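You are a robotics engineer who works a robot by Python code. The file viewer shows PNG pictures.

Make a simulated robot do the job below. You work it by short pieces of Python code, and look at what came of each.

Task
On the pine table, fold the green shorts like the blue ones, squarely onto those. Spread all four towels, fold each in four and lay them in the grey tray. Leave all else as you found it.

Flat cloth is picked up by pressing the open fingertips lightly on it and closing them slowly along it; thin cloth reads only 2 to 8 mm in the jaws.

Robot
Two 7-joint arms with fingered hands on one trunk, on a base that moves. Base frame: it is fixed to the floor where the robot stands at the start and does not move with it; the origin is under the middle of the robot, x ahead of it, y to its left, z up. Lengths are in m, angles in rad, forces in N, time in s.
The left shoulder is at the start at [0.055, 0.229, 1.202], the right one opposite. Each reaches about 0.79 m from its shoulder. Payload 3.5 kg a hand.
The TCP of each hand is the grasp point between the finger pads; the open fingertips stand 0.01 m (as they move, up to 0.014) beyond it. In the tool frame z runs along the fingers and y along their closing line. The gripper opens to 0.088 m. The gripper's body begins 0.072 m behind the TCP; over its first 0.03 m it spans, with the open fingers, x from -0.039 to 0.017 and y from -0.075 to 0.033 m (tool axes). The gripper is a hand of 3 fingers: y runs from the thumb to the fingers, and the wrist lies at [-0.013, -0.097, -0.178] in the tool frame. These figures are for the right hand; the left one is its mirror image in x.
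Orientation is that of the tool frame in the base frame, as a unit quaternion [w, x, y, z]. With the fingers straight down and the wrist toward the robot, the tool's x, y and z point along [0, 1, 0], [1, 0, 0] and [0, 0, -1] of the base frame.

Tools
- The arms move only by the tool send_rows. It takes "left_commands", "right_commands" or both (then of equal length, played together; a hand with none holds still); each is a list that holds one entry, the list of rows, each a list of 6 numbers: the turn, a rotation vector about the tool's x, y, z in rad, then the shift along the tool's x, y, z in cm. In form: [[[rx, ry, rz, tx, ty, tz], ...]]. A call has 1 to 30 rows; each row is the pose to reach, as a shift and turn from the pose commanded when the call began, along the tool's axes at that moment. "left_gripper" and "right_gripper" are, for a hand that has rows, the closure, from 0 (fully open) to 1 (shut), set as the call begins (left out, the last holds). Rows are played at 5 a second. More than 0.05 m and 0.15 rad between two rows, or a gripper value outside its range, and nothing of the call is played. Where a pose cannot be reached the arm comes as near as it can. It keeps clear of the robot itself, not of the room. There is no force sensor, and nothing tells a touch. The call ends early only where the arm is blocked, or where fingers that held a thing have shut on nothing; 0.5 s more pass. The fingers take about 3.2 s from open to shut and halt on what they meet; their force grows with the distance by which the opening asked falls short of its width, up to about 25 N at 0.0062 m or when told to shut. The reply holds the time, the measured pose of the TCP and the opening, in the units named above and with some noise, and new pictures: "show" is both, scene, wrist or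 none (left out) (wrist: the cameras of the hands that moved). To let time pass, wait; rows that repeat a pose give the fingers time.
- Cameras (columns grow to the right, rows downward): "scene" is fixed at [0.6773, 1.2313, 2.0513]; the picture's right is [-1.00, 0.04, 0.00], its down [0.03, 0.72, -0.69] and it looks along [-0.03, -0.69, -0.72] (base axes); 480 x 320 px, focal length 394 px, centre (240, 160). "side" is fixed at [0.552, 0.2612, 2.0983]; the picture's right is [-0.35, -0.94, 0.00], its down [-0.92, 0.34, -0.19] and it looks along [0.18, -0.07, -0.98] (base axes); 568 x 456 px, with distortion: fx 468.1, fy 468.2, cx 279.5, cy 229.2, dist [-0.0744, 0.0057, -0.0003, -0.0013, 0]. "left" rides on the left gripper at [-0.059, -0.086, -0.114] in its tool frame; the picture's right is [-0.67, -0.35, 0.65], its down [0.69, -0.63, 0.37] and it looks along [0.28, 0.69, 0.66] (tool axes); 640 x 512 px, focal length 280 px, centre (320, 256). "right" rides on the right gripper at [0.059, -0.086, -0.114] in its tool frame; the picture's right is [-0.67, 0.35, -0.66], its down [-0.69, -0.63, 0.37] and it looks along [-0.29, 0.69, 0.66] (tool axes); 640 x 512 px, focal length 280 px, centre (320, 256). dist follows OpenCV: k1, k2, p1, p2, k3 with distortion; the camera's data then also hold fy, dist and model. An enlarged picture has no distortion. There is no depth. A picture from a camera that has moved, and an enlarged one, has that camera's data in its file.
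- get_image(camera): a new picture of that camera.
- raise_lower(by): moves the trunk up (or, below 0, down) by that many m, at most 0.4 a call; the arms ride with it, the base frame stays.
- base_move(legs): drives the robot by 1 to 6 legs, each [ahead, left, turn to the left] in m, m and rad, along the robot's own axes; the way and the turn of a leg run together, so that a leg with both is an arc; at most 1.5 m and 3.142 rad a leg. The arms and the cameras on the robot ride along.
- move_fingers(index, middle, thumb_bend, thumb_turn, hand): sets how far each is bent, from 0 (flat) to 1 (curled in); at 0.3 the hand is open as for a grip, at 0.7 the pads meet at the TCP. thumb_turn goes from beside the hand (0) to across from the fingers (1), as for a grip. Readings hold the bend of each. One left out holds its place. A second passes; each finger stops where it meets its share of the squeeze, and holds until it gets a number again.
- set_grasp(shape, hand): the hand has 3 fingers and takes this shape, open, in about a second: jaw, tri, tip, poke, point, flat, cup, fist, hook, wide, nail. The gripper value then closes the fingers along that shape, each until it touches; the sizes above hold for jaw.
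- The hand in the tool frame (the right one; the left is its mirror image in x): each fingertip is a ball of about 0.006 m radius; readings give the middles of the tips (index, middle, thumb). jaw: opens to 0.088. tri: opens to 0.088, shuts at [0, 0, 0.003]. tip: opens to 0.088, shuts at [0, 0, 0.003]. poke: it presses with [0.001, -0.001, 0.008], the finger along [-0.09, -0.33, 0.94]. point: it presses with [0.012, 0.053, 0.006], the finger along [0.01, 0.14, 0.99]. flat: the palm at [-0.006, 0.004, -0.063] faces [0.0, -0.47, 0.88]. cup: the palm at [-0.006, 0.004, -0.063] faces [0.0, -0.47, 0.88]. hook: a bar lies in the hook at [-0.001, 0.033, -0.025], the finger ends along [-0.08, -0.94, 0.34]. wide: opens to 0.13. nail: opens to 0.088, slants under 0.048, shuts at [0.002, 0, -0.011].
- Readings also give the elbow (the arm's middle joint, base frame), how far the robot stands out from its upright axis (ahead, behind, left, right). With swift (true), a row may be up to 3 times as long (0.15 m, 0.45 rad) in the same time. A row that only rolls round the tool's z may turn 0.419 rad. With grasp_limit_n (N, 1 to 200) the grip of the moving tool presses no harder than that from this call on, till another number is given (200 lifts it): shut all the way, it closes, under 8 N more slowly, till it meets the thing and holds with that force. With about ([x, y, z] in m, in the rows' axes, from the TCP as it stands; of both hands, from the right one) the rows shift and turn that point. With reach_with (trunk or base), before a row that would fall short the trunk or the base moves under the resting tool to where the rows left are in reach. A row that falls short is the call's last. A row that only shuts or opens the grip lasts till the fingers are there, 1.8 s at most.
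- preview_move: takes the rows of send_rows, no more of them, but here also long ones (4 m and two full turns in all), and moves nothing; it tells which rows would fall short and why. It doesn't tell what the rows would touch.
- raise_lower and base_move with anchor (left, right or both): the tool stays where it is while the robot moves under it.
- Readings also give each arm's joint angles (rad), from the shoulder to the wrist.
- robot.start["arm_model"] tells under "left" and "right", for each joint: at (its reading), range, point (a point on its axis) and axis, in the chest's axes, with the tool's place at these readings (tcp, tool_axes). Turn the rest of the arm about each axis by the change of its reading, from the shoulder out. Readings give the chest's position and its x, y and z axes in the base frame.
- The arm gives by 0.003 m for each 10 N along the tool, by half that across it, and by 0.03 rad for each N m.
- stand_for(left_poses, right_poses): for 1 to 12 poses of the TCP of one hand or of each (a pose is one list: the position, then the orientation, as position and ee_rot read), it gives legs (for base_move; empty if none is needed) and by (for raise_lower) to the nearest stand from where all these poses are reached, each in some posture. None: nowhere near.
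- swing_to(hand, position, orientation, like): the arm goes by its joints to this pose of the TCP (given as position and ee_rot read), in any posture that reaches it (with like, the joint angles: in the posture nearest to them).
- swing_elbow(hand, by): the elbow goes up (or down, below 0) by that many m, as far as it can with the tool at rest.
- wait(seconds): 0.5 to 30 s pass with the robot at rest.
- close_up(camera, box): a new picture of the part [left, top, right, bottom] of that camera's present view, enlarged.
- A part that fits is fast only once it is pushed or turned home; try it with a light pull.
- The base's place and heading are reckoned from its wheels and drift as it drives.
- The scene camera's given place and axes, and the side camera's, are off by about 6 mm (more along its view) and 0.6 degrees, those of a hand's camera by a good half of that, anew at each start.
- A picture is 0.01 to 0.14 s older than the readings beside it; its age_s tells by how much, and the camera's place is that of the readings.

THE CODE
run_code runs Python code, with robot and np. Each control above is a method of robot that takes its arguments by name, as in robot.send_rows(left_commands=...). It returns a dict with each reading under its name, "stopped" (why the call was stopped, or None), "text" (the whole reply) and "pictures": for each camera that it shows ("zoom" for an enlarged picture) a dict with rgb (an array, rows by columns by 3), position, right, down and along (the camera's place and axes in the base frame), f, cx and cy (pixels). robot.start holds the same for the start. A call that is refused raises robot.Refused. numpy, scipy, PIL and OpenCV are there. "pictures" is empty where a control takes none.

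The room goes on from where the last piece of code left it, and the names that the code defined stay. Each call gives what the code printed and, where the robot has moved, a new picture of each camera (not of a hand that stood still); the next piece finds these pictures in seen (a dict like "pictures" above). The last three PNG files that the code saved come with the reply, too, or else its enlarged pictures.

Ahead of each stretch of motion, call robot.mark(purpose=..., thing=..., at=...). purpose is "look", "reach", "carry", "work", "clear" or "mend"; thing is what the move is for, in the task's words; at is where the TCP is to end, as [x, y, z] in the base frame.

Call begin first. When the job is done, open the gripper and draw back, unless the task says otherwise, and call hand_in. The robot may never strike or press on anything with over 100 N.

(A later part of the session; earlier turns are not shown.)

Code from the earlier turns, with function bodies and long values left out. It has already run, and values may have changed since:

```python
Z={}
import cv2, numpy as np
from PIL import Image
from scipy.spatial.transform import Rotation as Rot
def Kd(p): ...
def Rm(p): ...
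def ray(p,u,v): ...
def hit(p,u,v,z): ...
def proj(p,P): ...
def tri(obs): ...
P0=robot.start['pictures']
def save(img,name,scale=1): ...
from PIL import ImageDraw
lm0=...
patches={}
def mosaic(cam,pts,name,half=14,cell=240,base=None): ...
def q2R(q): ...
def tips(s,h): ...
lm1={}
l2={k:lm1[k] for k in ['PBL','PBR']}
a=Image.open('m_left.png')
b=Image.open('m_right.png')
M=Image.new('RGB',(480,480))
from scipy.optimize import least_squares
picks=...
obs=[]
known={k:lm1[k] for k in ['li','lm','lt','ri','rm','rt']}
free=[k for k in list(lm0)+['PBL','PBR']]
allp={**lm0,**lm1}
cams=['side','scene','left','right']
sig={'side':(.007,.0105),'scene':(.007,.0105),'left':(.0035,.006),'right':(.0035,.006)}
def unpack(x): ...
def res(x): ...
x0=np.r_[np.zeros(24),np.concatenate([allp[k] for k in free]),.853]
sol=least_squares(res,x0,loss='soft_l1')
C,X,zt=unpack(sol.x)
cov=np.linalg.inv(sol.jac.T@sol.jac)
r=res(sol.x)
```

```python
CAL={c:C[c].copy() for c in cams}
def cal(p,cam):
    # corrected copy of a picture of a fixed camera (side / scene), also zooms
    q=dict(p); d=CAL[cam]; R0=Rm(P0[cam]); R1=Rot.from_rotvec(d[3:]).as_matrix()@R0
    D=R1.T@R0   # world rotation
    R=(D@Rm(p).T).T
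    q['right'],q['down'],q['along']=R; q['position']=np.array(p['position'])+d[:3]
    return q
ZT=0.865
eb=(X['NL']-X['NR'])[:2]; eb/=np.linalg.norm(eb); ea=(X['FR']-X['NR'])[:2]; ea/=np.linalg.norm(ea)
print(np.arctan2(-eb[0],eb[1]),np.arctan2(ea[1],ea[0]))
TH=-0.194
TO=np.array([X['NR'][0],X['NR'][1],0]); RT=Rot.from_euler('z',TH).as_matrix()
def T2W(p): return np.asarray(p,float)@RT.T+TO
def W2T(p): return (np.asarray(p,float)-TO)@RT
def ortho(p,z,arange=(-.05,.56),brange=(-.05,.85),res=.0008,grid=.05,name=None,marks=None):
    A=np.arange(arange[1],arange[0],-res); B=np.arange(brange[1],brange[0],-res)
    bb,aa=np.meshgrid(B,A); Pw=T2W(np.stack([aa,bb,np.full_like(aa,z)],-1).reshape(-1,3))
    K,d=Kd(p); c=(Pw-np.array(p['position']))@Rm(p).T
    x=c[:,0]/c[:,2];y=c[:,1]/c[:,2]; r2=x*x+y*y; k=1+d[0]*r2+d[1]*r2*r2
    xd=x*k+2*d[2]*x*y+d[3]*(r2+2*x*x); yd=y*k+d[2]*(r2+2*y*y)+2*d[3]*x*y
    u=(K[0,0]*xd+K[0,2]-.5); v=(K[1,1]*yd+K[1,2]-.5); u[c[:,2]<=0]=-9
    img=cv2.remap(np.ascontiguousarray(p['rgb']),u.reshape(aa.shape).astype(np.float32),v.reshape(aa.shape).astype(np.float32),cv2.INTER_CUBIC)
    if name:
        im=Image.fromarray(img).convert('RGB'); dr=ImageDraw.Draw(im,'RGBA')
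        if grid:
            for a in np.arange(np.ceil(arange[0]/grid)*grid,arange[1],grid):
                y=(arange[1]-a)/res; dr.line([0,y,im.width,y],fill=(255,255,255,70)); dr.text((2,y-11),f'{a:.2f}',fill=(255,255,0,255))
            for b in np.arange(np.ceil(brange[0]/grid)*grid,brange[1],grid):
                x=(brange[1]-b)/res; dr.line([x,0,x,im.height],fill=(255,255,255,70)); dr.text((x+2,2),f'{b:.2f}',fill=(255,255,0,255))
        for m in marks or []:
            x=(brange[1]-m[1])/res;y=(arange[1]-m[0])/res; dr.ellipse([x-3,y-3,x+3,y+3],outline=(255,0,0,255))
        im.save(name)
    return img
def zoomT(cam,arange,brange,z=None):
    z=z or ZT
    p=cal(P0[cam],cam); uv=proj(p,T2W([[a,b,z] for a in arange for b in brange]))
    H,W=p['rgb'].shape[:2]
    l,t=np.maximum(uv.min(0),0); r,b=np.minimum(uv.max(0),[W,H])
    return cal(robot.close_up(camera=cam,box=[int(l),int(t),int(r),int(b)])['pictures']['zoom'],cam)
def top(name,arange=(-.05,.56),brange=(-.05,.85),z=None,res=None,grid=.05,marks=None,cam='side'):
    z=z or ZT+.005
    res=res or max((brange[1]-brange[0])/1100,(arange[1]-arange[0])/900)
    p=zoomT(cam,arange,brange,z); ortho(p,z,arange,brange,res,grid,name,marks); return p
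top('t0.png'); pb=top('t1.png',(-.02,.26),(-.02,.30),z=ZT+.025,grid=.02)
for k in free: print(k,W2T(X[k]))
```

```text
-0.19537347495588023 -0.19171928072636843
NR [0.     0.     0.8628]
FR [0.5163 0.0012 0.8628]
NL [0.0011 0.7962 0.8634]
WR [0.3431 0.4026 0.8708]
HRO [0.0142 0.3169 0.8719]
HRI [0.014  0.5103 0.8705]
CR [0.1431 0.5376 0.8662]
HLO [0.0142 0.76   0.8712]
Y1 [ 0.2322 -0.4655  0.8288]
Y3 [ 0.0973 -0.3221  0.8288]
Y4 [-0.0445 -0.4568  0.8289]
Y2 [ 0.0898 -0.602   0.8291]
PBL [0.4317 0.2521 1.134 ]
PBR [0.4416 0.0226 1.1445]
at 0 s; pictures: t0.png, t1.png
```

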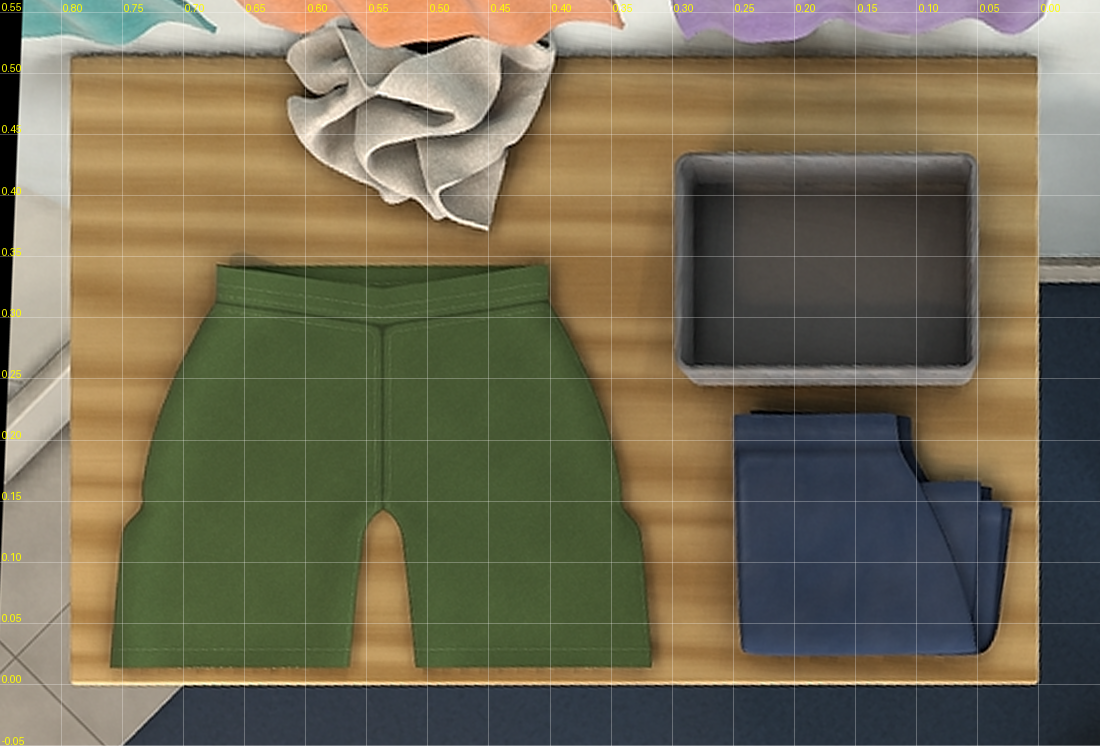

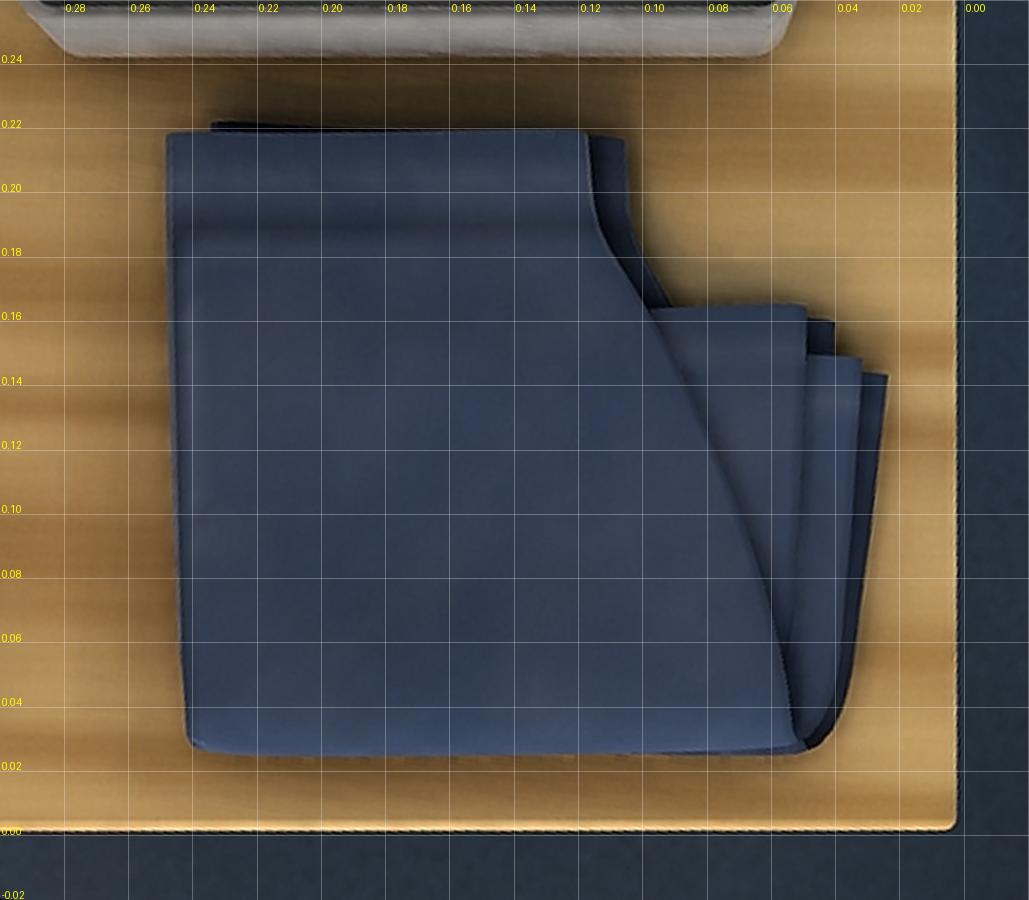

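```python
Z['col']=cal(robot.close_up(camera='scene',box=[260,80,480,300])['pictures']['zoom'],'scene'); save(Z['col']['rgb'],'a.png',2.2)
Z['col2']=cal(robot.close_up(camera='side',box=[300,320,540,456])['pictures']['zoom'],'side'); save(Z['col2']['rgb'],'b.png',2)
Z['rail']=cal(robot.close_up(camera='scene',box=[0,150,200,320])['pictures']['zoom'],'scene'); save(Z['rail']['rgb'],'c.png',2.2)
```

```text
at 0 s; pictures: a.png, b.png, c.png
```

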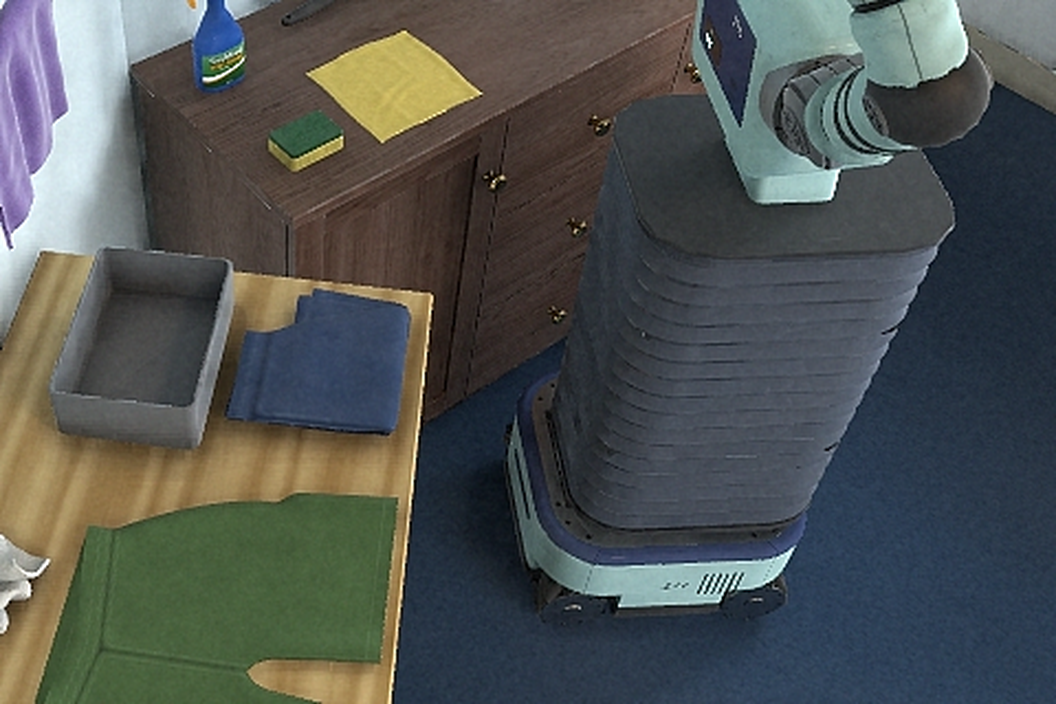

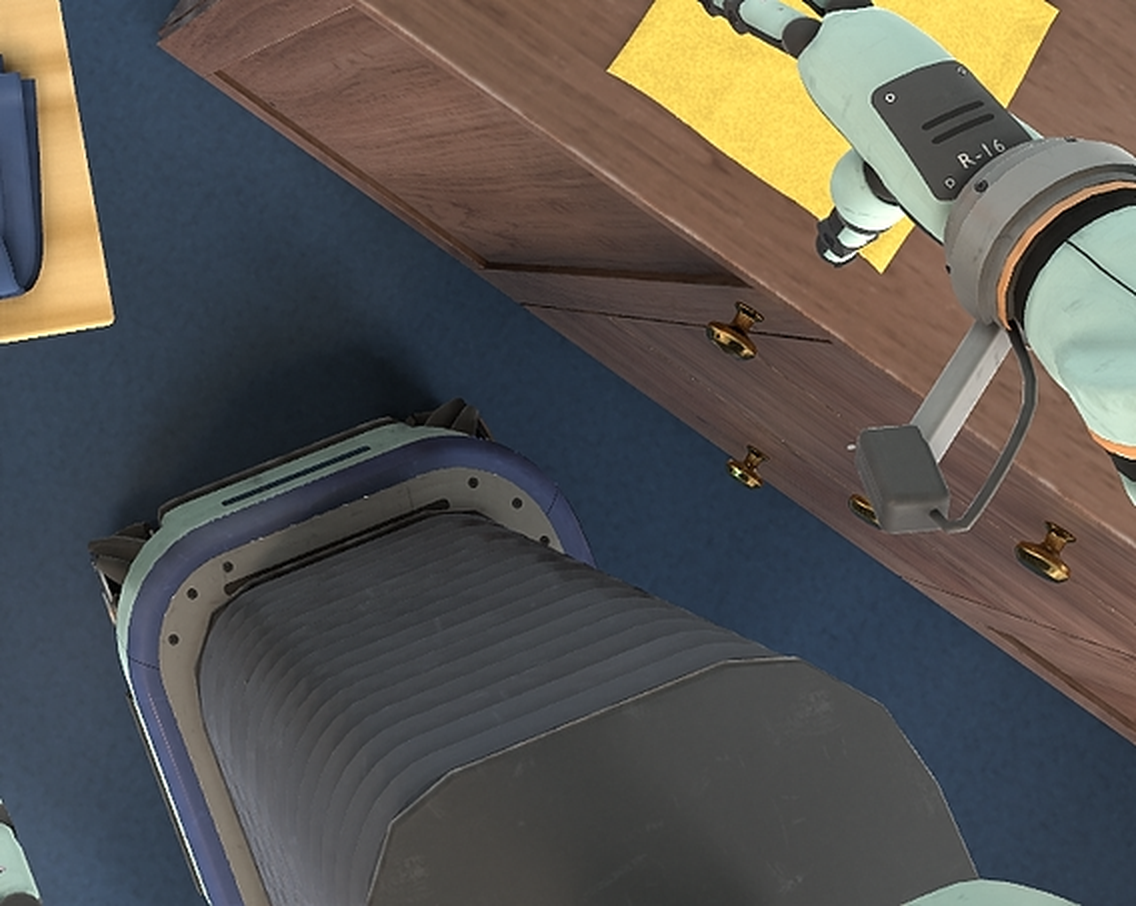

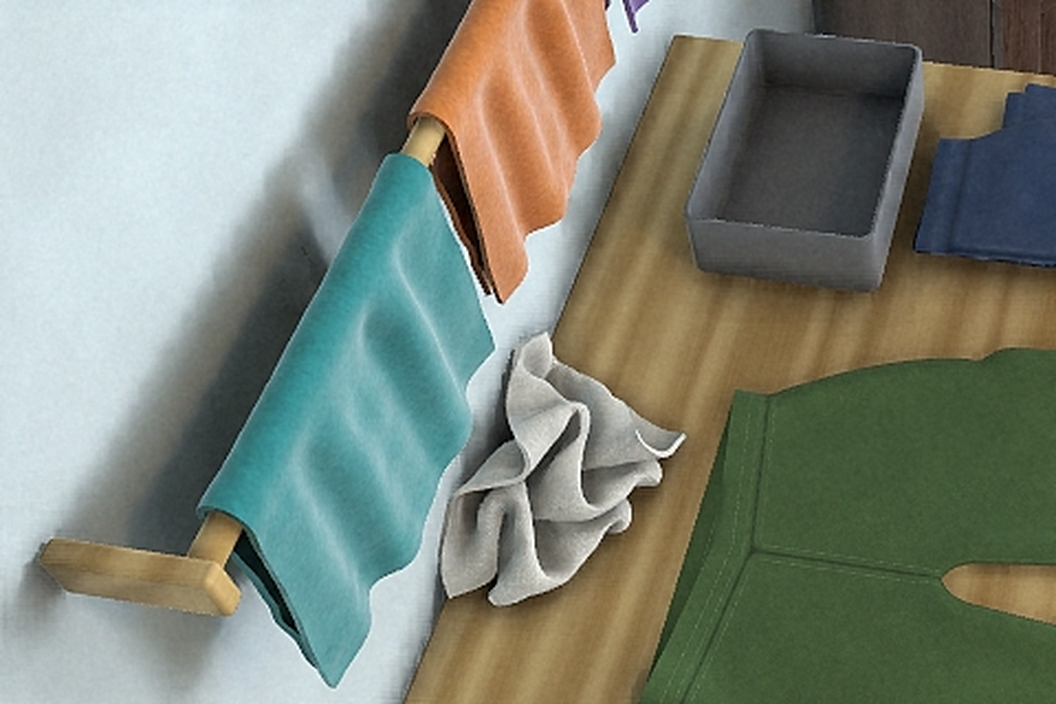

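```python
for z in [.9,.95,1.0]:
    print(z,hit(Z['col2'],450/2,770/2,z),hit(Z['col2'],730/2,660/2,z),hit(Z['col'],612/2.2,140/2.2,z),hit(Z['col'],638/2.2,220/2.2,z),hit(Z['col'],800/2.2,256/2.2,z),hit(Z['col'],945/2.2,200/2.2,z))
print('base',hit(Z['col2'],90/2,545/2,.05),hit(Z['col2'],460/2,400/2,.05),hit(Z['col2'],280/2,458/2,.15))
print('bucket',W2T(hit(P0['left'],490,345,.2)),W2T(hit(P0['left'],490,361,.2)),W2T(hit(P0['right'],40,316,.2)),W2T(hit(P0['left'],490,361,.0)),W2T(hit(P0['right'],40,316,.0)))
print('cab corner',W2T(hit(P0['side'],336,279,0.0)),W2T(hit(P0['side'],362,260,.83)))
s2=cal(Z['s2'],'side'); s1=cal(Z['s1'],'side'); rl=Z['rail']
def tr2(a,b,pa,pb,sa=2,sb=2.2):
    Xx,e=tri([(pa,a[0]/sa,a[1]/sa),(pb,b[0]/sb,b[1]/sb)]); return W2T(Xx),e
print('teal bot right',tr2((326,516),(494,347),s2,rl))
print('rail between teal/orange',tr2((120,305),(424,141),s2,rl))
print('orange bot right',tr2((1021,406),(615,65),s2,rl))
print('grey corner near',tr2((827,773),(686,435),s2,rl))
print('grey far right',tr2((905,447),(546,335),s2,rl))
sd=cal(P0['side'],'side')
print('tray near left top',tr2((199,262),(868,235),sd,rl,1))
print('tray far left top',tr2((192.5,199),(689,217),sd,rl,1))
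print('tray near right top',tr2((288.5,247),(921,46),sd,rl,1))
print('tray far right top',tr2((279,186.5),(750,31),sd,rl,1))
print('blue waist left',W2T(tri([(pb,*proj(pb,T2W([.2185,.248,ZT+.025]))[0]),(rl,916/2.2,246/2.2)])[0]))
print('blue waist right',W2T(tri([(pb,*proj(pb,T2W([.219,.117,ZT+.025]))[0]),(rl,940/2.2,140/2.2)])[0]))
```

```text
0.9 [0.1812 0.0797 0.9   ] [ 0.1801 -0.0842  0.9   ] [ 0.1806 -0.0841  0.9   ] [0.1811 0.0751 0.9   ] [-0.0088  0.1483  0.9   ] [-0.233   0.0546  0.9   ]
0.95 [0.1967 0.0872 0.95  ] [ 0.1956 -0.0699  0.95  ] [ 0.2022 -0.0271  0.95  ] [0.2026 0.1253 0.95  ] [0.0209 0.1953 0.95  ] [-0.1936  0.1057  0.95  ]
1.0 [0.2121 0.0947 1.    ] [ 0.2111 -0.0556  1.    ] [0.2237 0.03   1.    ] [0.2241 0.1754 1.    ] [0.0506 0.2423 1.    ] [-0.1541  0.1567  1.    ]
base [0.2149 0.1901 0.05  ] [ 0.216  -0.1842  0.05  ] [0.2418 0.0078 0.15  ]
bucket [0.0998 0.2128 0.2   ] [0.0458 0.2456 0.2   ] [0.1181 0.0897 0.2   ] [0.0821 0.2754 0.    ] [0.1413 0.129  0.    ]
cab corner [ 0.2162 -0.1624  0.    ] [ 0.1998 -0.1317  0.83  ]
teal bot right (array([0.4338, 0.5517, 1.1399]), [0.0003, 0.0003])
rail between teal/orange (array([0.4439, 0.5281, 1.3201]), [0.0004, 0.0004])
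orange bot right (array([0.4367, 0.2921, 1.1378]), [0.0008, 0.0008])
grey corner near (array([0.3718, 0.45  , 0.873 ]), [0.0006, 0.0006])
grey far right (array([0.5106, 0.3908, 0.9   ]), [0.0043, 0.0043])
tray near left top (array([0.2486, 0.2841, 0.9492]), [0.0015, 0.0015])
tray far left top (array([0.4105, 0.2814, 0.9397]), [0.0019, 0.0019])
tray near right top (array([0.2487, 0.0586, 0.9478]), [0.0012, 0.0012])
tray far right top (array([0.4123, 0.0572, 0.9403]), [0.0018, 0.0018])
blue waist left [0.2182 0.2477 0.8924]
blue waist right [0.2201 0.117  0.8844]
at 0 s; pictures: none, as the robot has not moved
```

```python
print('hearth',W2T(hit(P0['side'],3,452,0)),W2T(hit(P0['side'],55,386,0)),W2T(hit(P0['left'],362,433,0)),W2T(hit(P0['left'],336,511,0)))
AM=robot.start['arm_model']
def fk(h,q,full=False):
    m=AM[h]; R=np.eye(3); t=np.zeros(3); pts=[];axs=[]
    for i in range(7):
        ax=np.array(m['axis'][i]);ax=ax/np.linalg.norm(ax); p=np.array(m['point'][i])
        pts.append(R@p+t); axs.append(R@ax)
        Ri=Rot.from_rotvec(ax*(q[i]-m['at'][i])).as_matrix()
        t=R@(p-Ri@p)+t; R=R@Ri
    A=np.array(m['tool_axes']).T; U,_,Vt=np.linalg.svd(A); A=U@Vt
    P=R@np.array(m['tcp'])+t
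    return (P,R@A,np.array(pts),np.array(axs)) if full else (P,R@A)
def ik(h,P,R,q0,qpref=None,it=120):
    q=np.array(q0,float); lo,hi=np.array(AM[h]['range']).T; lo=lo+.03;hi=hi-.03
    for k in range(it):
        p,r,pts,axs=fk(h,q,True)
        e=np.r_[P-p,.25*Rot.from_matrix(R@r.T).as_rotvec()]
        J=np.vstack([np.cross(axs,p-pts).T,.25*axs.T])
        Jp=J.T@np.linalg.inv(J@J.T+1e-4*np.eye(6)); dq=Jp@e
        if qpref is not None and k<it-20: dq+=(np.eye(7)-Jp@J)@(.2*(qpref-q))
        n=np.abs(dq).max()
        if n>.3:dq*=.3/n
        q=np.clip(q+dq,lo,hi)
        if qpref is None and np.linalg.norm(e)<1e-4: break
    return q,np.linalg.norm(e)
RD=np.array([[0,1,0],[1,0,0],[0,0,-1.]]).T   # fingers down, wrist toward robot (T frame)
def ori(yaw=0,tilt=0,roll=0):
    # yaw about vertical (deg); tilt>0: fingers point towards tool +y side (away from wrist); roll about closing axis
    return Rot.from_euler('z',yaw,degrees=True).as_matrix()@RD@Rot.from_euler('x',-tilt,degrees=True).as_matrix()@Rot.from_euler('y',roll,degrees=True).as_matrix()
print(ori(0,30)[:,2], ori(90)[:,1], ori(0,0,30)[:,2])
CH0=np.array(robot.start['chest position'])-np.array([-.0008,-.002,0]); CA0=np.array(robot.start['chest axes']).T
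def chest_at(a,b,hd=0,dz=0):
    Rz=Rot.from_euler('z',hd,degrees=True).as_matrix()
    return np.array([a,b,dz])+Rz@CH0, Rz@CA0
def test(h,P,R,st,q0=None):
    c,A=chest_at(*st); best=None
    rng=np.random.default_rng(0); lo,hi=np.array(AM[h]['range']).T
    out=[]
    for k in range(8):
        q,e=ik(h,A.T@(np.array(P)-c),A.T@R,AM[h]['at'] if k==0 else rng.uniform(lo,hi))
        if e<1e-3:
            pts=fk(h,q,True)[2]; out.append((np.round(q,2),np.round(c+A@pts[3],2)))
    return out
for o in test('left',[.325,.66,.875],ori(-90),(-.3,.5,0,0)): print(o)
print()
for o in test('left',[.15,.52,.875],ori(0),(-.3,.4,0,0)): print(o)
print()
for o in test('right',[.03,.745,.875],ori(90),(-.3,.5,0,0)): print(o)
```

```text
hearth [-0.3031  1.3943  0.    ] [-0.0548  1.135   0.    ] [-0.0102  1.0678  0.    ] [-0.3033  1.3596  0.    ]
[ 0.5    0.    -0.866] [0. 1. 0.] [ 0.     0.5   -0.866]
(array([ 1.41,  0.52, -1.33,  0.46,  2.69, -1.5 , -1.11]), array([0.06, 0.79, 1.12]))
(array([ 1.63,  0.18,  2.54,  0.45, -1.01, -1.7 , -1.45]), array([0.07, 0.72, 1.14]))
(array([ 1.29,  0.43, -0.6 ,  0.45, -2.12,  1.71,  1.13]), array([0.05, 0.78, 1.09]))
(array([ 1.25,  0.3 , -0.  ,  0.44, -2.8 ,  1.88,  1.  ]), array([0.05, 0.76, 1.08]))

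(array([ 1.65,  0.9 , -1.88,  2.15,  1.03, -1.37,  2.35]), array([0.04, 0.77, 1.21]))
(array([ 1.85,  0.82, -2.11,  2.14, -2.83,  1.22, -1.34]), array([0.04, 0.74, 1.25]))

(array([ 1.42,  0.02, -1.35,  1.39,  1.45, -1.01,  0.36]), array([0.04, 0.36, 1.08]))
(array([ 1.15, -0.08, -1.08,  1.38, -2.57,  1.33,  2.69]), array([-0.  ,  0.37,  1.01]))
(array([ 0.98, -0.2 , -0.9 ,  1.38, -2.83,  1.53,  2.46]), array([-0.04,  0.38,  0.98]))
at 0 s; pictures: none, as the robot has not moved
```

```python
QP={'left':np.array([1.3,.8,-1.5,1.5,1.5,-1.3,1.2]),'right':np.array([1.3,.8,-1.5,1.5,1.5,-1.3,1.2])}
def fkf(h,q):
    return fk(h,q,True)
def score(h,P,R,st):
    c,A=chest_at(*st)
    q,e=ik(h,A.T@(np.array(P)-c),A.T@R,QP[h],QP[h],it=45)
    lo,hi=np.array(AM[h]['range']).T
    pts=fk(h,q,True)[2]
    return e,min((q-lo).min(),(hi-q).min()),q,c+A@pts[3]
keys=[('left',[.325,.665,.875],ori(-80)),('left',[.325,.42,.885],ori(-80,-20)),('right',[.03,.745,.875],ori(80)),('right',[.03,.34,.885],ori(80,20)),
('left',[.149,.52,.875],ori(-15)),('right',[.149,.355,.875],ori(15)),('left',[.21,.228,1.1],ori(-15)),('right',[.21,.063,1.1],ori(15)),('left',[.04,.228,.91],ori(-15,20)),('right',[.04,.063,.91],ori(15,20))]
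for st in [(-.27,.42,0,0),(-.30,.5,0,0),(-.30,.5,0,.08)]:
    print(st)
    for h,P,R in keys:
        e,m,q,el=score(h,P,R,st); print('  ',h,P,round(e,3),round(m,2),np.round(q,2),np.round(el,2))
```

```text
(-0.27, 0.42, 0, 0)
   left [0.325, 0.665, 0.875] 0.0 0.68 [ 1.07  0.77 -0.72  0.94  2.18 -1.56 -0.78] [0.04 0.81 1.07]
   left [0.325, 0.42, 0.885] 0.0 0.51 [ 1.49  0.17 -1.08  0.55  1.92 -1.51 -0.36] [0.09 0.6  1.12]
   right [0.03, 0.745, 0.875] 0.0 0.14 [ 1.53 -0.27 -1.4   1.11  1.34 -0.97  0.64] [0.03 0.36 1.1 ]
   right [0.03, 0.34, 0.885] 0.0 0.13 [ 1.09  1.29 -1.56  2.38  0.85 -0.22  0.32] [-0.04 -0.07  1.14]
   left [0.149, 0.52, 0.875] 0.0 0.27 [ 1.14  0.94 -1.34  2.24  0.99 -1.55  1.87] [0.03 0.84 1.1 ]
   right [0.149, 0.355, 0.875] 0.0 0.32 [ 1.18  0.83 -1.36  2.19  1.02 -1.62  1.94] [0.04 0.03 1.09]
   left [0.21, 0.228, 1.1] 0.0 0.57 [ 2.04  0.17 -1.34  1.23  1.75 -1.61  1.78] [0.07 0.55 1.27]
   right [0.21, 0.063, 1.1] 0.0 0.54 [ 1.48  1.79 -1.21  1.97  1.98 -1.12  0.64] [-0.14 -0.1   1.27]
   left [0.04, 0.228, 0.91] 0.0 0.22 [ 0.97 -0.18 -1.35  1.78  0.66 -2.36  2.23] [-0.02  0.54  0.97]
   right [0.04, 0.063, 0.91] 0.011 0.03 [ 1.    2.08 -1.91  2.48 -0.84 -0.62  2.54] [-0.23 -0.1   1.28]
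(-0.3, 0.5, 0, 0)
   left [0.325, 0.665, 0.875] 0.0 0.69 [ 1.21  0.57 -0.78  0.73  2.11 -1.49 -0.78] [0.04 0.82 1.08]
   left [0.325, 0.42, 0.885] 0.052 0.36 [ 1.53 -0.   -1.08  0.39  1.85 -1.44 -0.36] [0.04 0.63 1.12]
   right [0.03, 0.745, 0.875] 0.0 0.43 [ 1.46  0.03 -1.41  1.45  1.3  -1.01  0.69] [0.04 0.36 1.09]
   right [0.03, 0.34, 0.885] 0.0 0.27 [ 1.53  1.44 -2.12  2.24  0.36  0.26  0.56] [-0.08  0.01  1.22]
   left [0.149, 0.52, 0.875] 0.0 0.51 [ 1.27  0.67 -1.38  2.    1.06 -1.6   1.92] [0.04 0.84 1.09]
   right [0.149, 0.355, 0.875] 0.0 0.33 [ 1.12  1.09 -1.31  2.18  0.97 -1.33  1.67] [-0.03  0.05  1.12]
   left [0.21, 0.228, 1.1] 0.004 0.03 [ 2.17 -0.37 -1.23  0.2   1.75 -1.45  1.23] [-0.05  0.5   1.24]
   right [0.21, 0.063, 1.1] 0.0 0.7 [ 1.39  1.76 -1.18  1.66  2.16 -1.12  0.29] [-0.16 -0.02  1.26]
   left [0.04, 0.228, 0.91] 0.0 0.07 [ 1.42 -0.33 -1.43  1.35  0.87 -2.03  2.35] [-0.02  0.55  1.07]
   right [0.04, 0.063, 0.91] 0.038 0.03 [ 0.92  2.1  -1.77  2.22 -1.39 -0.47  2.97] [-0.26 -0.02  1.28]
(-0.3, 0.5, 0, 0.08)
   left [0.325, 0.665, 0.875] 0.001 0.16 [ 1.26  0.34 -0.78  0.19  2.14 -1.41 -1.18] [0.05 0.75 1.15]
   left [0.325, 0.42, 0.885] 0.074 0.33 [ 1.4  -0.04 -1.14  0.36  1.78 -1.29 -0.45] [0.03 0.63 1.16]
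   right [0.03, 0.745, 0.875] 0.0 0.36 [ 1.33 -0.05 -1.52  1.28  1.18 -0.84  0.59] [0.02 0.37 1.13]
   right [0.03, 0.34, 0.885] 0.0 0.46 [ 1.19  1.3  -1.92  2.05  0.4   0.27  0.39] [-0.07  0.01  1.23]
   left [0.149, 0.52, 0.875] 0.0 0.67 [ 1.1   0.59 -1.41  1.85  0.82 -1.47  1.84] [0.02 0.83 1.12]
   right [0.149, 0.355, 0.875] 0.0 0.49 [ 0.95  0.98 -1.33  2.02  0.74 -1.22  1.63] [-0.04  0.06  1.14]
   left [0.21, 0.228, 1.1] 0.0 0.06 [ 1.98 -0.34 -1.31  0.4   1.59 -1.36  1.37] [-0.03  0.51  1.28]
   right [0.21, 0.063, 1.1] 0.0 0.8 [ 1.25  1.74 -1.25  1.71  2.02 -0.86  0.23] [-0.16 -0.02  1.32]
   left [0.04, 0.228, 0.91] 0.012 0.03 [ 1.28 -0.37 -1.59  1.16  0.67 -1.81  2.32] [-0.04  0.56  1.11]
   right [0.04, 0.063, 0.91] 0.018 0.03 [ 0.79  1.84 -1.8   2.06 -1.24 -0.68  2.97] [-0.21 -0.03  1.31]
at 0 s; pictures: none, as the robot has not moved
```

```python
from scipy.interpolate import PchipInterpolator, CubicSpline
from scipy.spatial.transform import Slerp
S=dict(robot.start)
OD={'R':np.eye(3),'t':np.zeros(3)}   # true T = OD.R @ W2T(believed) + OD.t
def B2T(p): return W2T(p)@OD['R'].T+OD['t']
def T2B(p): return T2W((np.asarray(p,float)-OD['t'])@OD['R'])
def RB2T(R): return OD['R']@RT.T@R
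def RT2B(R): return RT@OD['R'].T@R
CMD={}
def meas(h): return np.array(S[h+'_position']),q2R(S[h+'_ee_rot'])
def sync(hs=('left','right')):
    for h in hs: CMD[h]=meas(h)
sync()
def upd(r):
    for k,v in r.items():
        if k not in('pictures','text'): S[k]=v
    S['text']=r.get('text'); 
    if r.get('stopped'): print('STOPPED',r['stopped'])
    return r
def cur(h): return B2T(CMD[h][0]),RB2T(CMD[h][1])
def tipsT(h): return B2T(tips(S,h))
def st(hs=('left','right')):
    for h in hs:
        p,R=meas(h); e=Rot.from_matrix(RB2T(R)@cur(h)[1].T).as_rotvec()
        print(h,'T',B2T(p),'err',np.round((B2T(p)-cur(h)[0])*1000,1),np.round(e,3),'open',S[h+'_opening'],'bend',S[h+'_bend'],'\n    q',S[h+'_joint angles'],'elbow',np.round(B2T(S[h+'_elbow']),2),'tipz',tipsT(h)[:,2])
    print('t',S['clock'],'chest',B2T(S['chest position']))
def torows(h,poses):
    p0,R0=CMD[h]; rows=[]
    for P,R in poses:
        rows.append([float(x) for x in np.r_[Rot.from_matrix(R0.T@RT2B(R)).as_rotvec(),100*R0.T@(T2B(P)-p0)]])
    return rows
def curve(wps,u,knots):
    Ps=np.array([w[0] for w in wps],float); Rs=Rot.from_matrix([w[1] for w in wps])
    P=PchipInterpolator(knots,Ps,axis=0)(u) if len(wps)>2 else Ps[0]+np.outer(u/knots[-1],Ps[1]-Ps[0])
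    return list(zip(P,Slerp(knots,Rs)(np.clip(u,0,knots[-1])).as_matrix()))
def plan(L=None,R=None,v=.03,w=.12,ease=2,start=None):
    W={h:[(start or {}).get(h) or cur(h)]+[(np.array(p,float),r) for p,r in x] for h,x in (('left',L),('right',R)) if x}
    n=len(next(iter(W.values())))
    seg=[max(max(np.linalg.norm(x[i+1][0]-x[i][0])/v,Rot.from_matrix(x[i+1][1]@x[i][1].T).magnitude()/w) for x in W.values())+1e-3 for i in range(n-1)]
    kn=np.r_[0,np.cumsum(seg)]; N=max(1,int(np.ceil(kn[-1]+ease*.9)))
    while True:
        sp=np.array([min(1,(i+1)/(ease+1),(N-i)/(ease+1)) for i in range(N)]); u=np.cumsum(sp)/sp.sum()*kn[-1]
        out={h:curve(x,u,kn) for h,x in W.items()}
        ok=True
        for h in out:
            pp=[W[h][0]]+out[h]
            for a,b in zip(pp,pp[1:]):
                if np.linalg.norm(a[0]-b[0])>.048 or Rot.from_matrix(a[1]@b[1].T).magnitude()>.145: ok=False
        if ok: return out
        N+=1
def preview(pl,step=1):
    kw={}
    for h,x in pl.items():
        idx=np.unique(np.linspace(0,len(x)-1,min(30,len(x))).round().astype(int))
        kw[h+'_commands']=[torows(h,[x[i] for i in idx])]
    r=robot.preview_move(**kw); print(r['text'][:900]); return r
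def play(pl,gl=None,gr=None,show=None,**extra):
    N=len(next(iter(pl.values()))); k=int(np.ceil(N/30)); cuts=np.linspace(0,N,k+1).round().astype(int)
    for j in range(k):
        kw=dict(extra)
        for h,x in pl.items():
            kw[h+'_commands']=[torows(h,x[cuts[j]:cuts[j+1]])]
            g=gl if h=='left' else gr
            if g is not None and j==0: kw[h+'_gripper']=float(g)
        if show and j==k-1: kw['show']=show
        r=upd(robot.send_rows(**kw))
        for h,x in pl.items():
            P,R=x[cuts[j+1]-1]; CMD[h]=(T2B(P),RT2B(R))
        bad=[h for h in pl if np.linalg.norm(meas(h)[0]-CMD[h][0])>.012]
        if r.get('stopped') or bad:
            print('ENDED EARLY',bad,r['text'][:1500]); raise RuntimeError('move ended early')
    return r
def mark(purpose,thing,P): robot.mark(purpose=purpose,thing=thing,at=[float(x) for x in T2B(P)])
def basepose():
    x,y,hd=S['robot x, y, heading']; p=B2T([x,y,0]); Rr=RB2T(Rot.from_euler('z',hd).as_matrix())
    return p[0],p[1],np.arctan2(Rr[1,0],Rr[0,0])
def drive(a,b,hd=0,**kw):
    a0,b0,h0=basepose(); th=np.radians(hd)-h0
    d=Rot.from_euler('z',-(h0+th/2)).apply([a-a0,b-b0,0])/np.sinc(th/2/np.pi)
    r=upd(robot.base_move(legs=[[float(d[0]),float(d[1]),float(th)]],**kw)); sync(); print('base',np.round(basepose(),4)); return r
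print(basepose())
mark('reach','green shorts',[.1,.74,1.44])
r=drive(-.275,.44); print(r['text']); st()
```

```text
(np.float64(-0.41688663495046846), np.float64(-0.24784490034188186), np.float64(0.19299999999999998))
base [-0.2797  0.4421  0.008 ]
clock: 4.4
left_position: [0.6694, 0.8841, 1.4452]
left_ee_rot: [0.001, 0.768, 0.641, -0.003]
left_opening: 0.0876
left_shape: jaw
left_bend: [0.3, 0.3, 0.3, 0.97]
left_fingertips: [[-0.0059, 0.0488, 0.0027], [0.009, 0.05, 0.003], [0.0005, -0.05, 0.0009]]
left_joint angles: [2.82, 1.473, -1.614, 1.471, 2.866, -2.429, 1.545]
left_elbow: [0.471, 1.065, 1.404]
right_position: [0.7348, 0.518, 1.3504]
right_ee_rot: [0.0, 0.768, 0.64, -0.001]
right_opening: 0.0877
right_shape: jaw
right_bend: [0.3, 0.3, 0.3, 0.97]
right_fingertips: [[0.0045, 0.0495, 0.0014], [-0.0087, 0.0503, 0.0027], [0.0005, -0.0499, 0.0015]]
right_joint angles: [2.374, 0.838, -1.311, 1.363, 2.374, -2.068, 1.759]
right_elbow: [0.482, 0.312, 1.405]
trunk travel left (down, up): [-0.246, 0.208]
robot x, y, heading: [0.2668, 0.6486, -0.186]
stands out: [0.55, 0.23, 0.52, 0.36]
chest position: [0.2759, 0.6514, 1.1697]
chest axes: [[0.9767, -0.179, -0.1186], [0.1801, 0.9837, -0.0018], [0.117, -0.0196, 0.9929]]
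left T [0.0699 0.7508 1.4452] err [0. 0. 0.] [0. 0. 0.] open 0.0876 bend [0.3, 0.3, 0.3, 0.97] 
    q [2.82, 1.473, -1.614, 1.471, 2.866, -2.429, 1.545] elbow [-0.16  0.89  1.4 ] tipz [1.4424 1.442  1.4444]
right T [0.2047 0.4042 1.3504] err [0. 0. 0.] [0. 0. 0.] open 0.0877 bend [0.3, 0.3, 0.3, 0.97] 
    q [2.374, 0.838, -1.311, 1.363, 2.374, -2.068, 1.759] elbow [-0.    0.15  1.4 ] tipz [1.3489 1.3476 1.349 ]
t 4.4 chest [-0.2713  0.4466  1.1697]
at 4 s; pictures: scene, right, left, side
```

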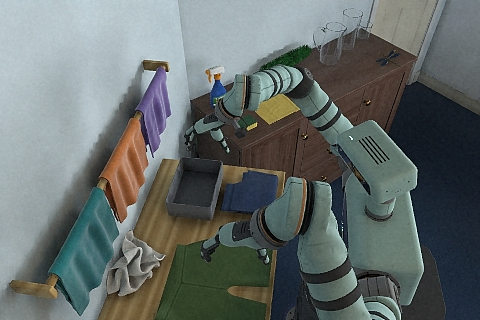

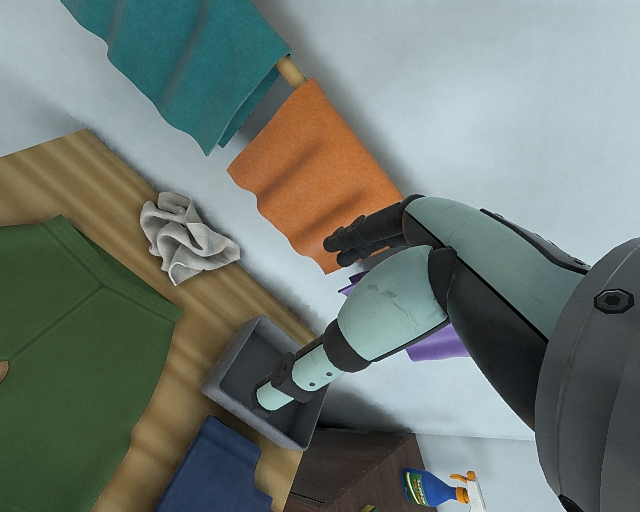

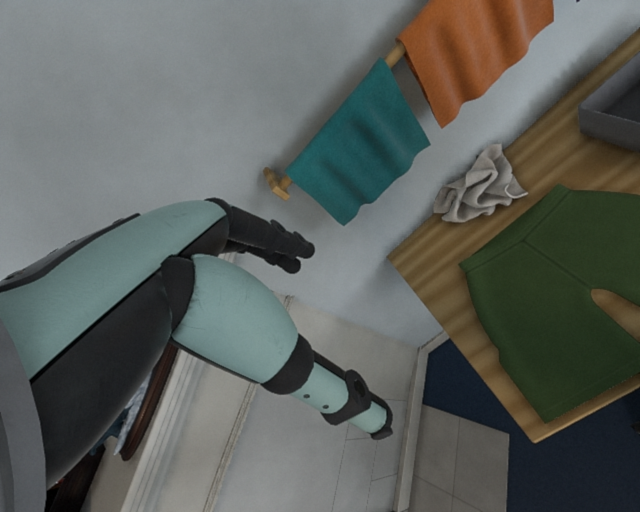

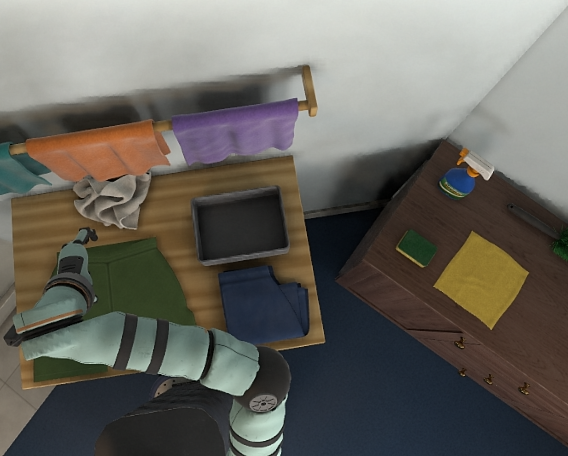

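```python
P1={k:dict(v) for k,v in seen.items()}; S1=dict(S)
pl=plan(L=[([.22,.72,1.17],ori(-40)),([.322,.665,.95],ori(-75))],R=[([.12,.50,1.10],ori(35)),([.035,.745,.95],ori(80))],v=.045,w=.13)
print(len(pl['left'])); r=preview(pl); print({k:v for k,v in r.items() if k not in('text',)})
```

```text
17
every row is in reach
left fingertips at the last pose, as now bent (base frame): [[0.897, 0.701, 0.95], [0.911, 0.701, 0.949], [0.896, 0.8, 0.951]]
right fingertips at the last pose, as now bent (base frame): [[0.645, 0.931, 0.95], [0.658, 0.927, 0.949], [0.614, 0.837, 0.951]]
{'stopped': None, 'every row is in reach': '', 'left fingertips at the last pose, as now bent (base frame)': [[0.897, 0.701, 0.95], [0.911, 0.701, 0.949], [0.896, 0.8, 0.951]], 'right fingertips at the last pose, as now bent (base frame)': [[0.645, 0.931, 0.95], [0.658, 0.927, 0.949], [0.614, 0.837, 0.951]], 'pictures': {}}
at 4 s; pictures: scene, side
```

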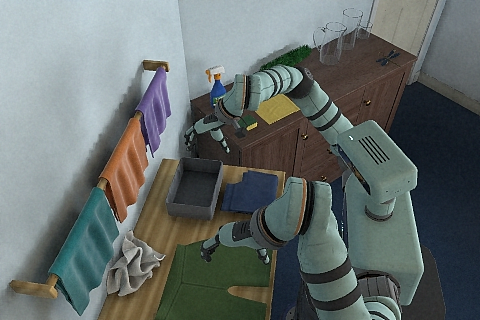

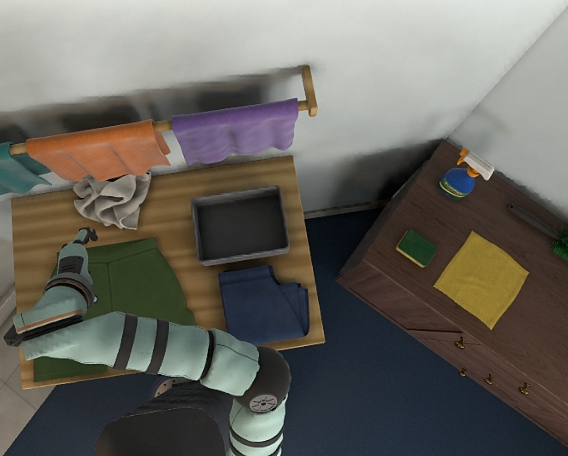

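```python
LM={k:W2T(X[k]) for k in ['WR','HRO','HRI','CR','HLO','NL','NR','FR']}
LM['WL']=np.array([.3435,.6725,.871]); LM['FL']=np.array([.516,.797,.863]); LM['HLI']=np.array([.014,.5645,.871])
VIEWS={}
def grab(tag,cam,pic,keys,name,cell=200):
    pts={k:T2B(LM[k]) for k in keys}
    mosaic(cam,pts,name,cell=cell,base={cam:pic})
    VIEWS[tag]={'cam':cam,'pic':pic,'S':dict(S),'patch':{k:patches.pop((cam,k)) for k in keys if (cam,k) in patches}}
patches_old=dict(patches); patches.clear()
grab('l1','left',P1['left'],['WR','CR','HLO','NL','WL','FL'],'g_l1.png')
grab('r1','right',P1['right'],['WR','CR','WL','FL'],'g_r1.png')
mark('reach','green shorts',[.322,.665,.95])
r=play(pl,gl=.35,gr=.35); st(); print(S['left_fingertips'],S['right_fingertips'])
```

```text
left T [0.3213 0.6637 0.9524] err [-0.7 -1.3  2.4] [ 0.002 -0.001 -0.002] open 0.0583 bend [0.44, 0.44, 0.44, 0.99] 
    q [1.442, 0.969, -1.349, 1.115, 2.543, -1.236, -0.737] elbow [0.03 0.85 1.18] tipz [0.9487 0.9488 0.9494]
right T [0.0336 0.7427 0.952 ] err [-1.4 -2.3  2. ] [-0.     0.002  0.   ] open 0.0598 bend [0.44, 0.44, 0.42, 0.99] 
    q [1.709, -0.073, -1.344, 1.351, 1.492, -1.052, 0.763] elbow [0.05 0.36 1.16] tipz [0.9478 0.949  0.9491]
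t 9.1 chest [-0.2703  0.4466  1.1698]
[[-0.0053, 0.0349, 0.0036], [0.0085, 0.0352, 0.0035], [-0.0003, -0.036, 0.0031]] [[0.0048, 0.0342, 0.0042], [-0.0091, 0.0353, 0.003], [0.0001, -0.0347, 0.0029]]
at 9 s; pictures: scene, right, left, side, g_l1.png, g_r1.png
```

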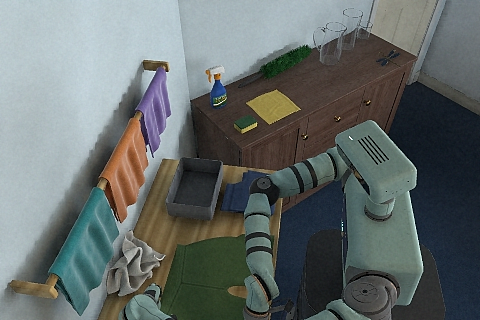

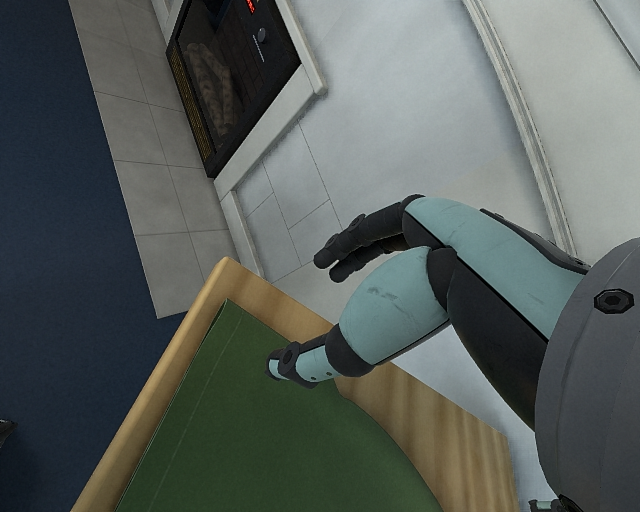

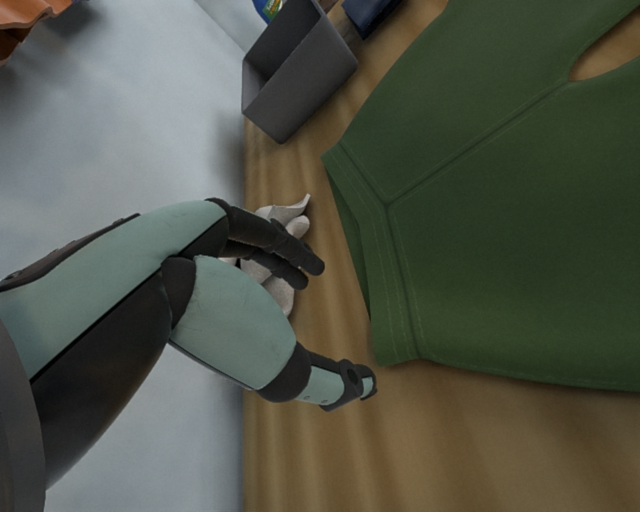

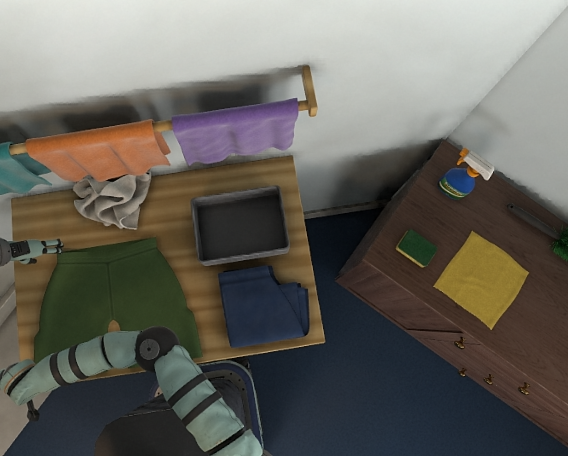

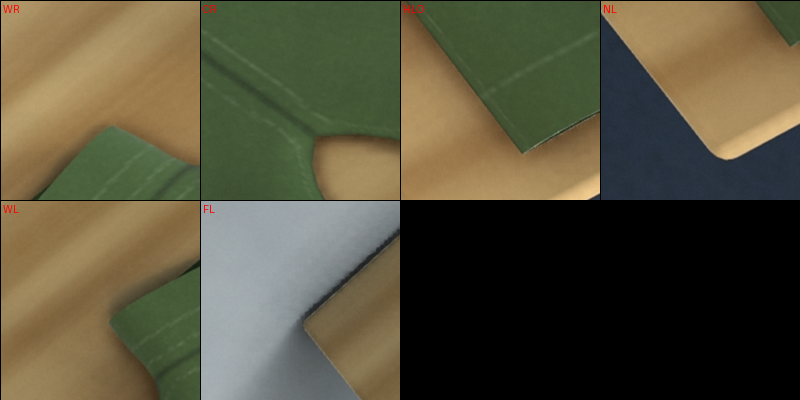

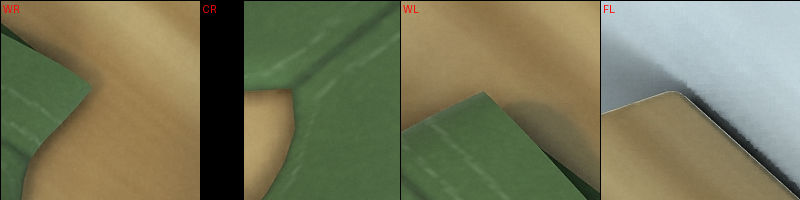

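```python
P2={k:dict(v) for k,v in seen.items()}
grab('l2','left',P2['left'],['WR','CR','WL'],'g_l2.png',cell=300)
grab('r2','right',P2['right'],['HLO','NL','FL'],'g_r2.png',cell=300)
a=Image.open('g_l2.png');b=Image.open('g_r2.png');M=Image.new('RGB',(900,600));M.paste(a,(0,0));M.paste(b,(0,300));M.save('g_lr.png')
tl=tipsT('left');tr=tipsT('right')
LM.update({'li2':tl[0],'lm2':tl[1],'lt2':tl[2],'ri2':tr[0],'rm2':tr[1],'rt2':tr[2]})
grab('s2','side',P2['side'],['WL','FL','li2','rt2'],'g_s2.png',cell=240)
print(list(VIEWS['l2']['patch']),list(VIEWS['r2']['patch']))
```

```text
['WR', 'CR', 'WL'] ['HLO', 'NL', 'FL']
at 9 s; pictures: g_r2.png, g_lr.png, g_s2.png
```

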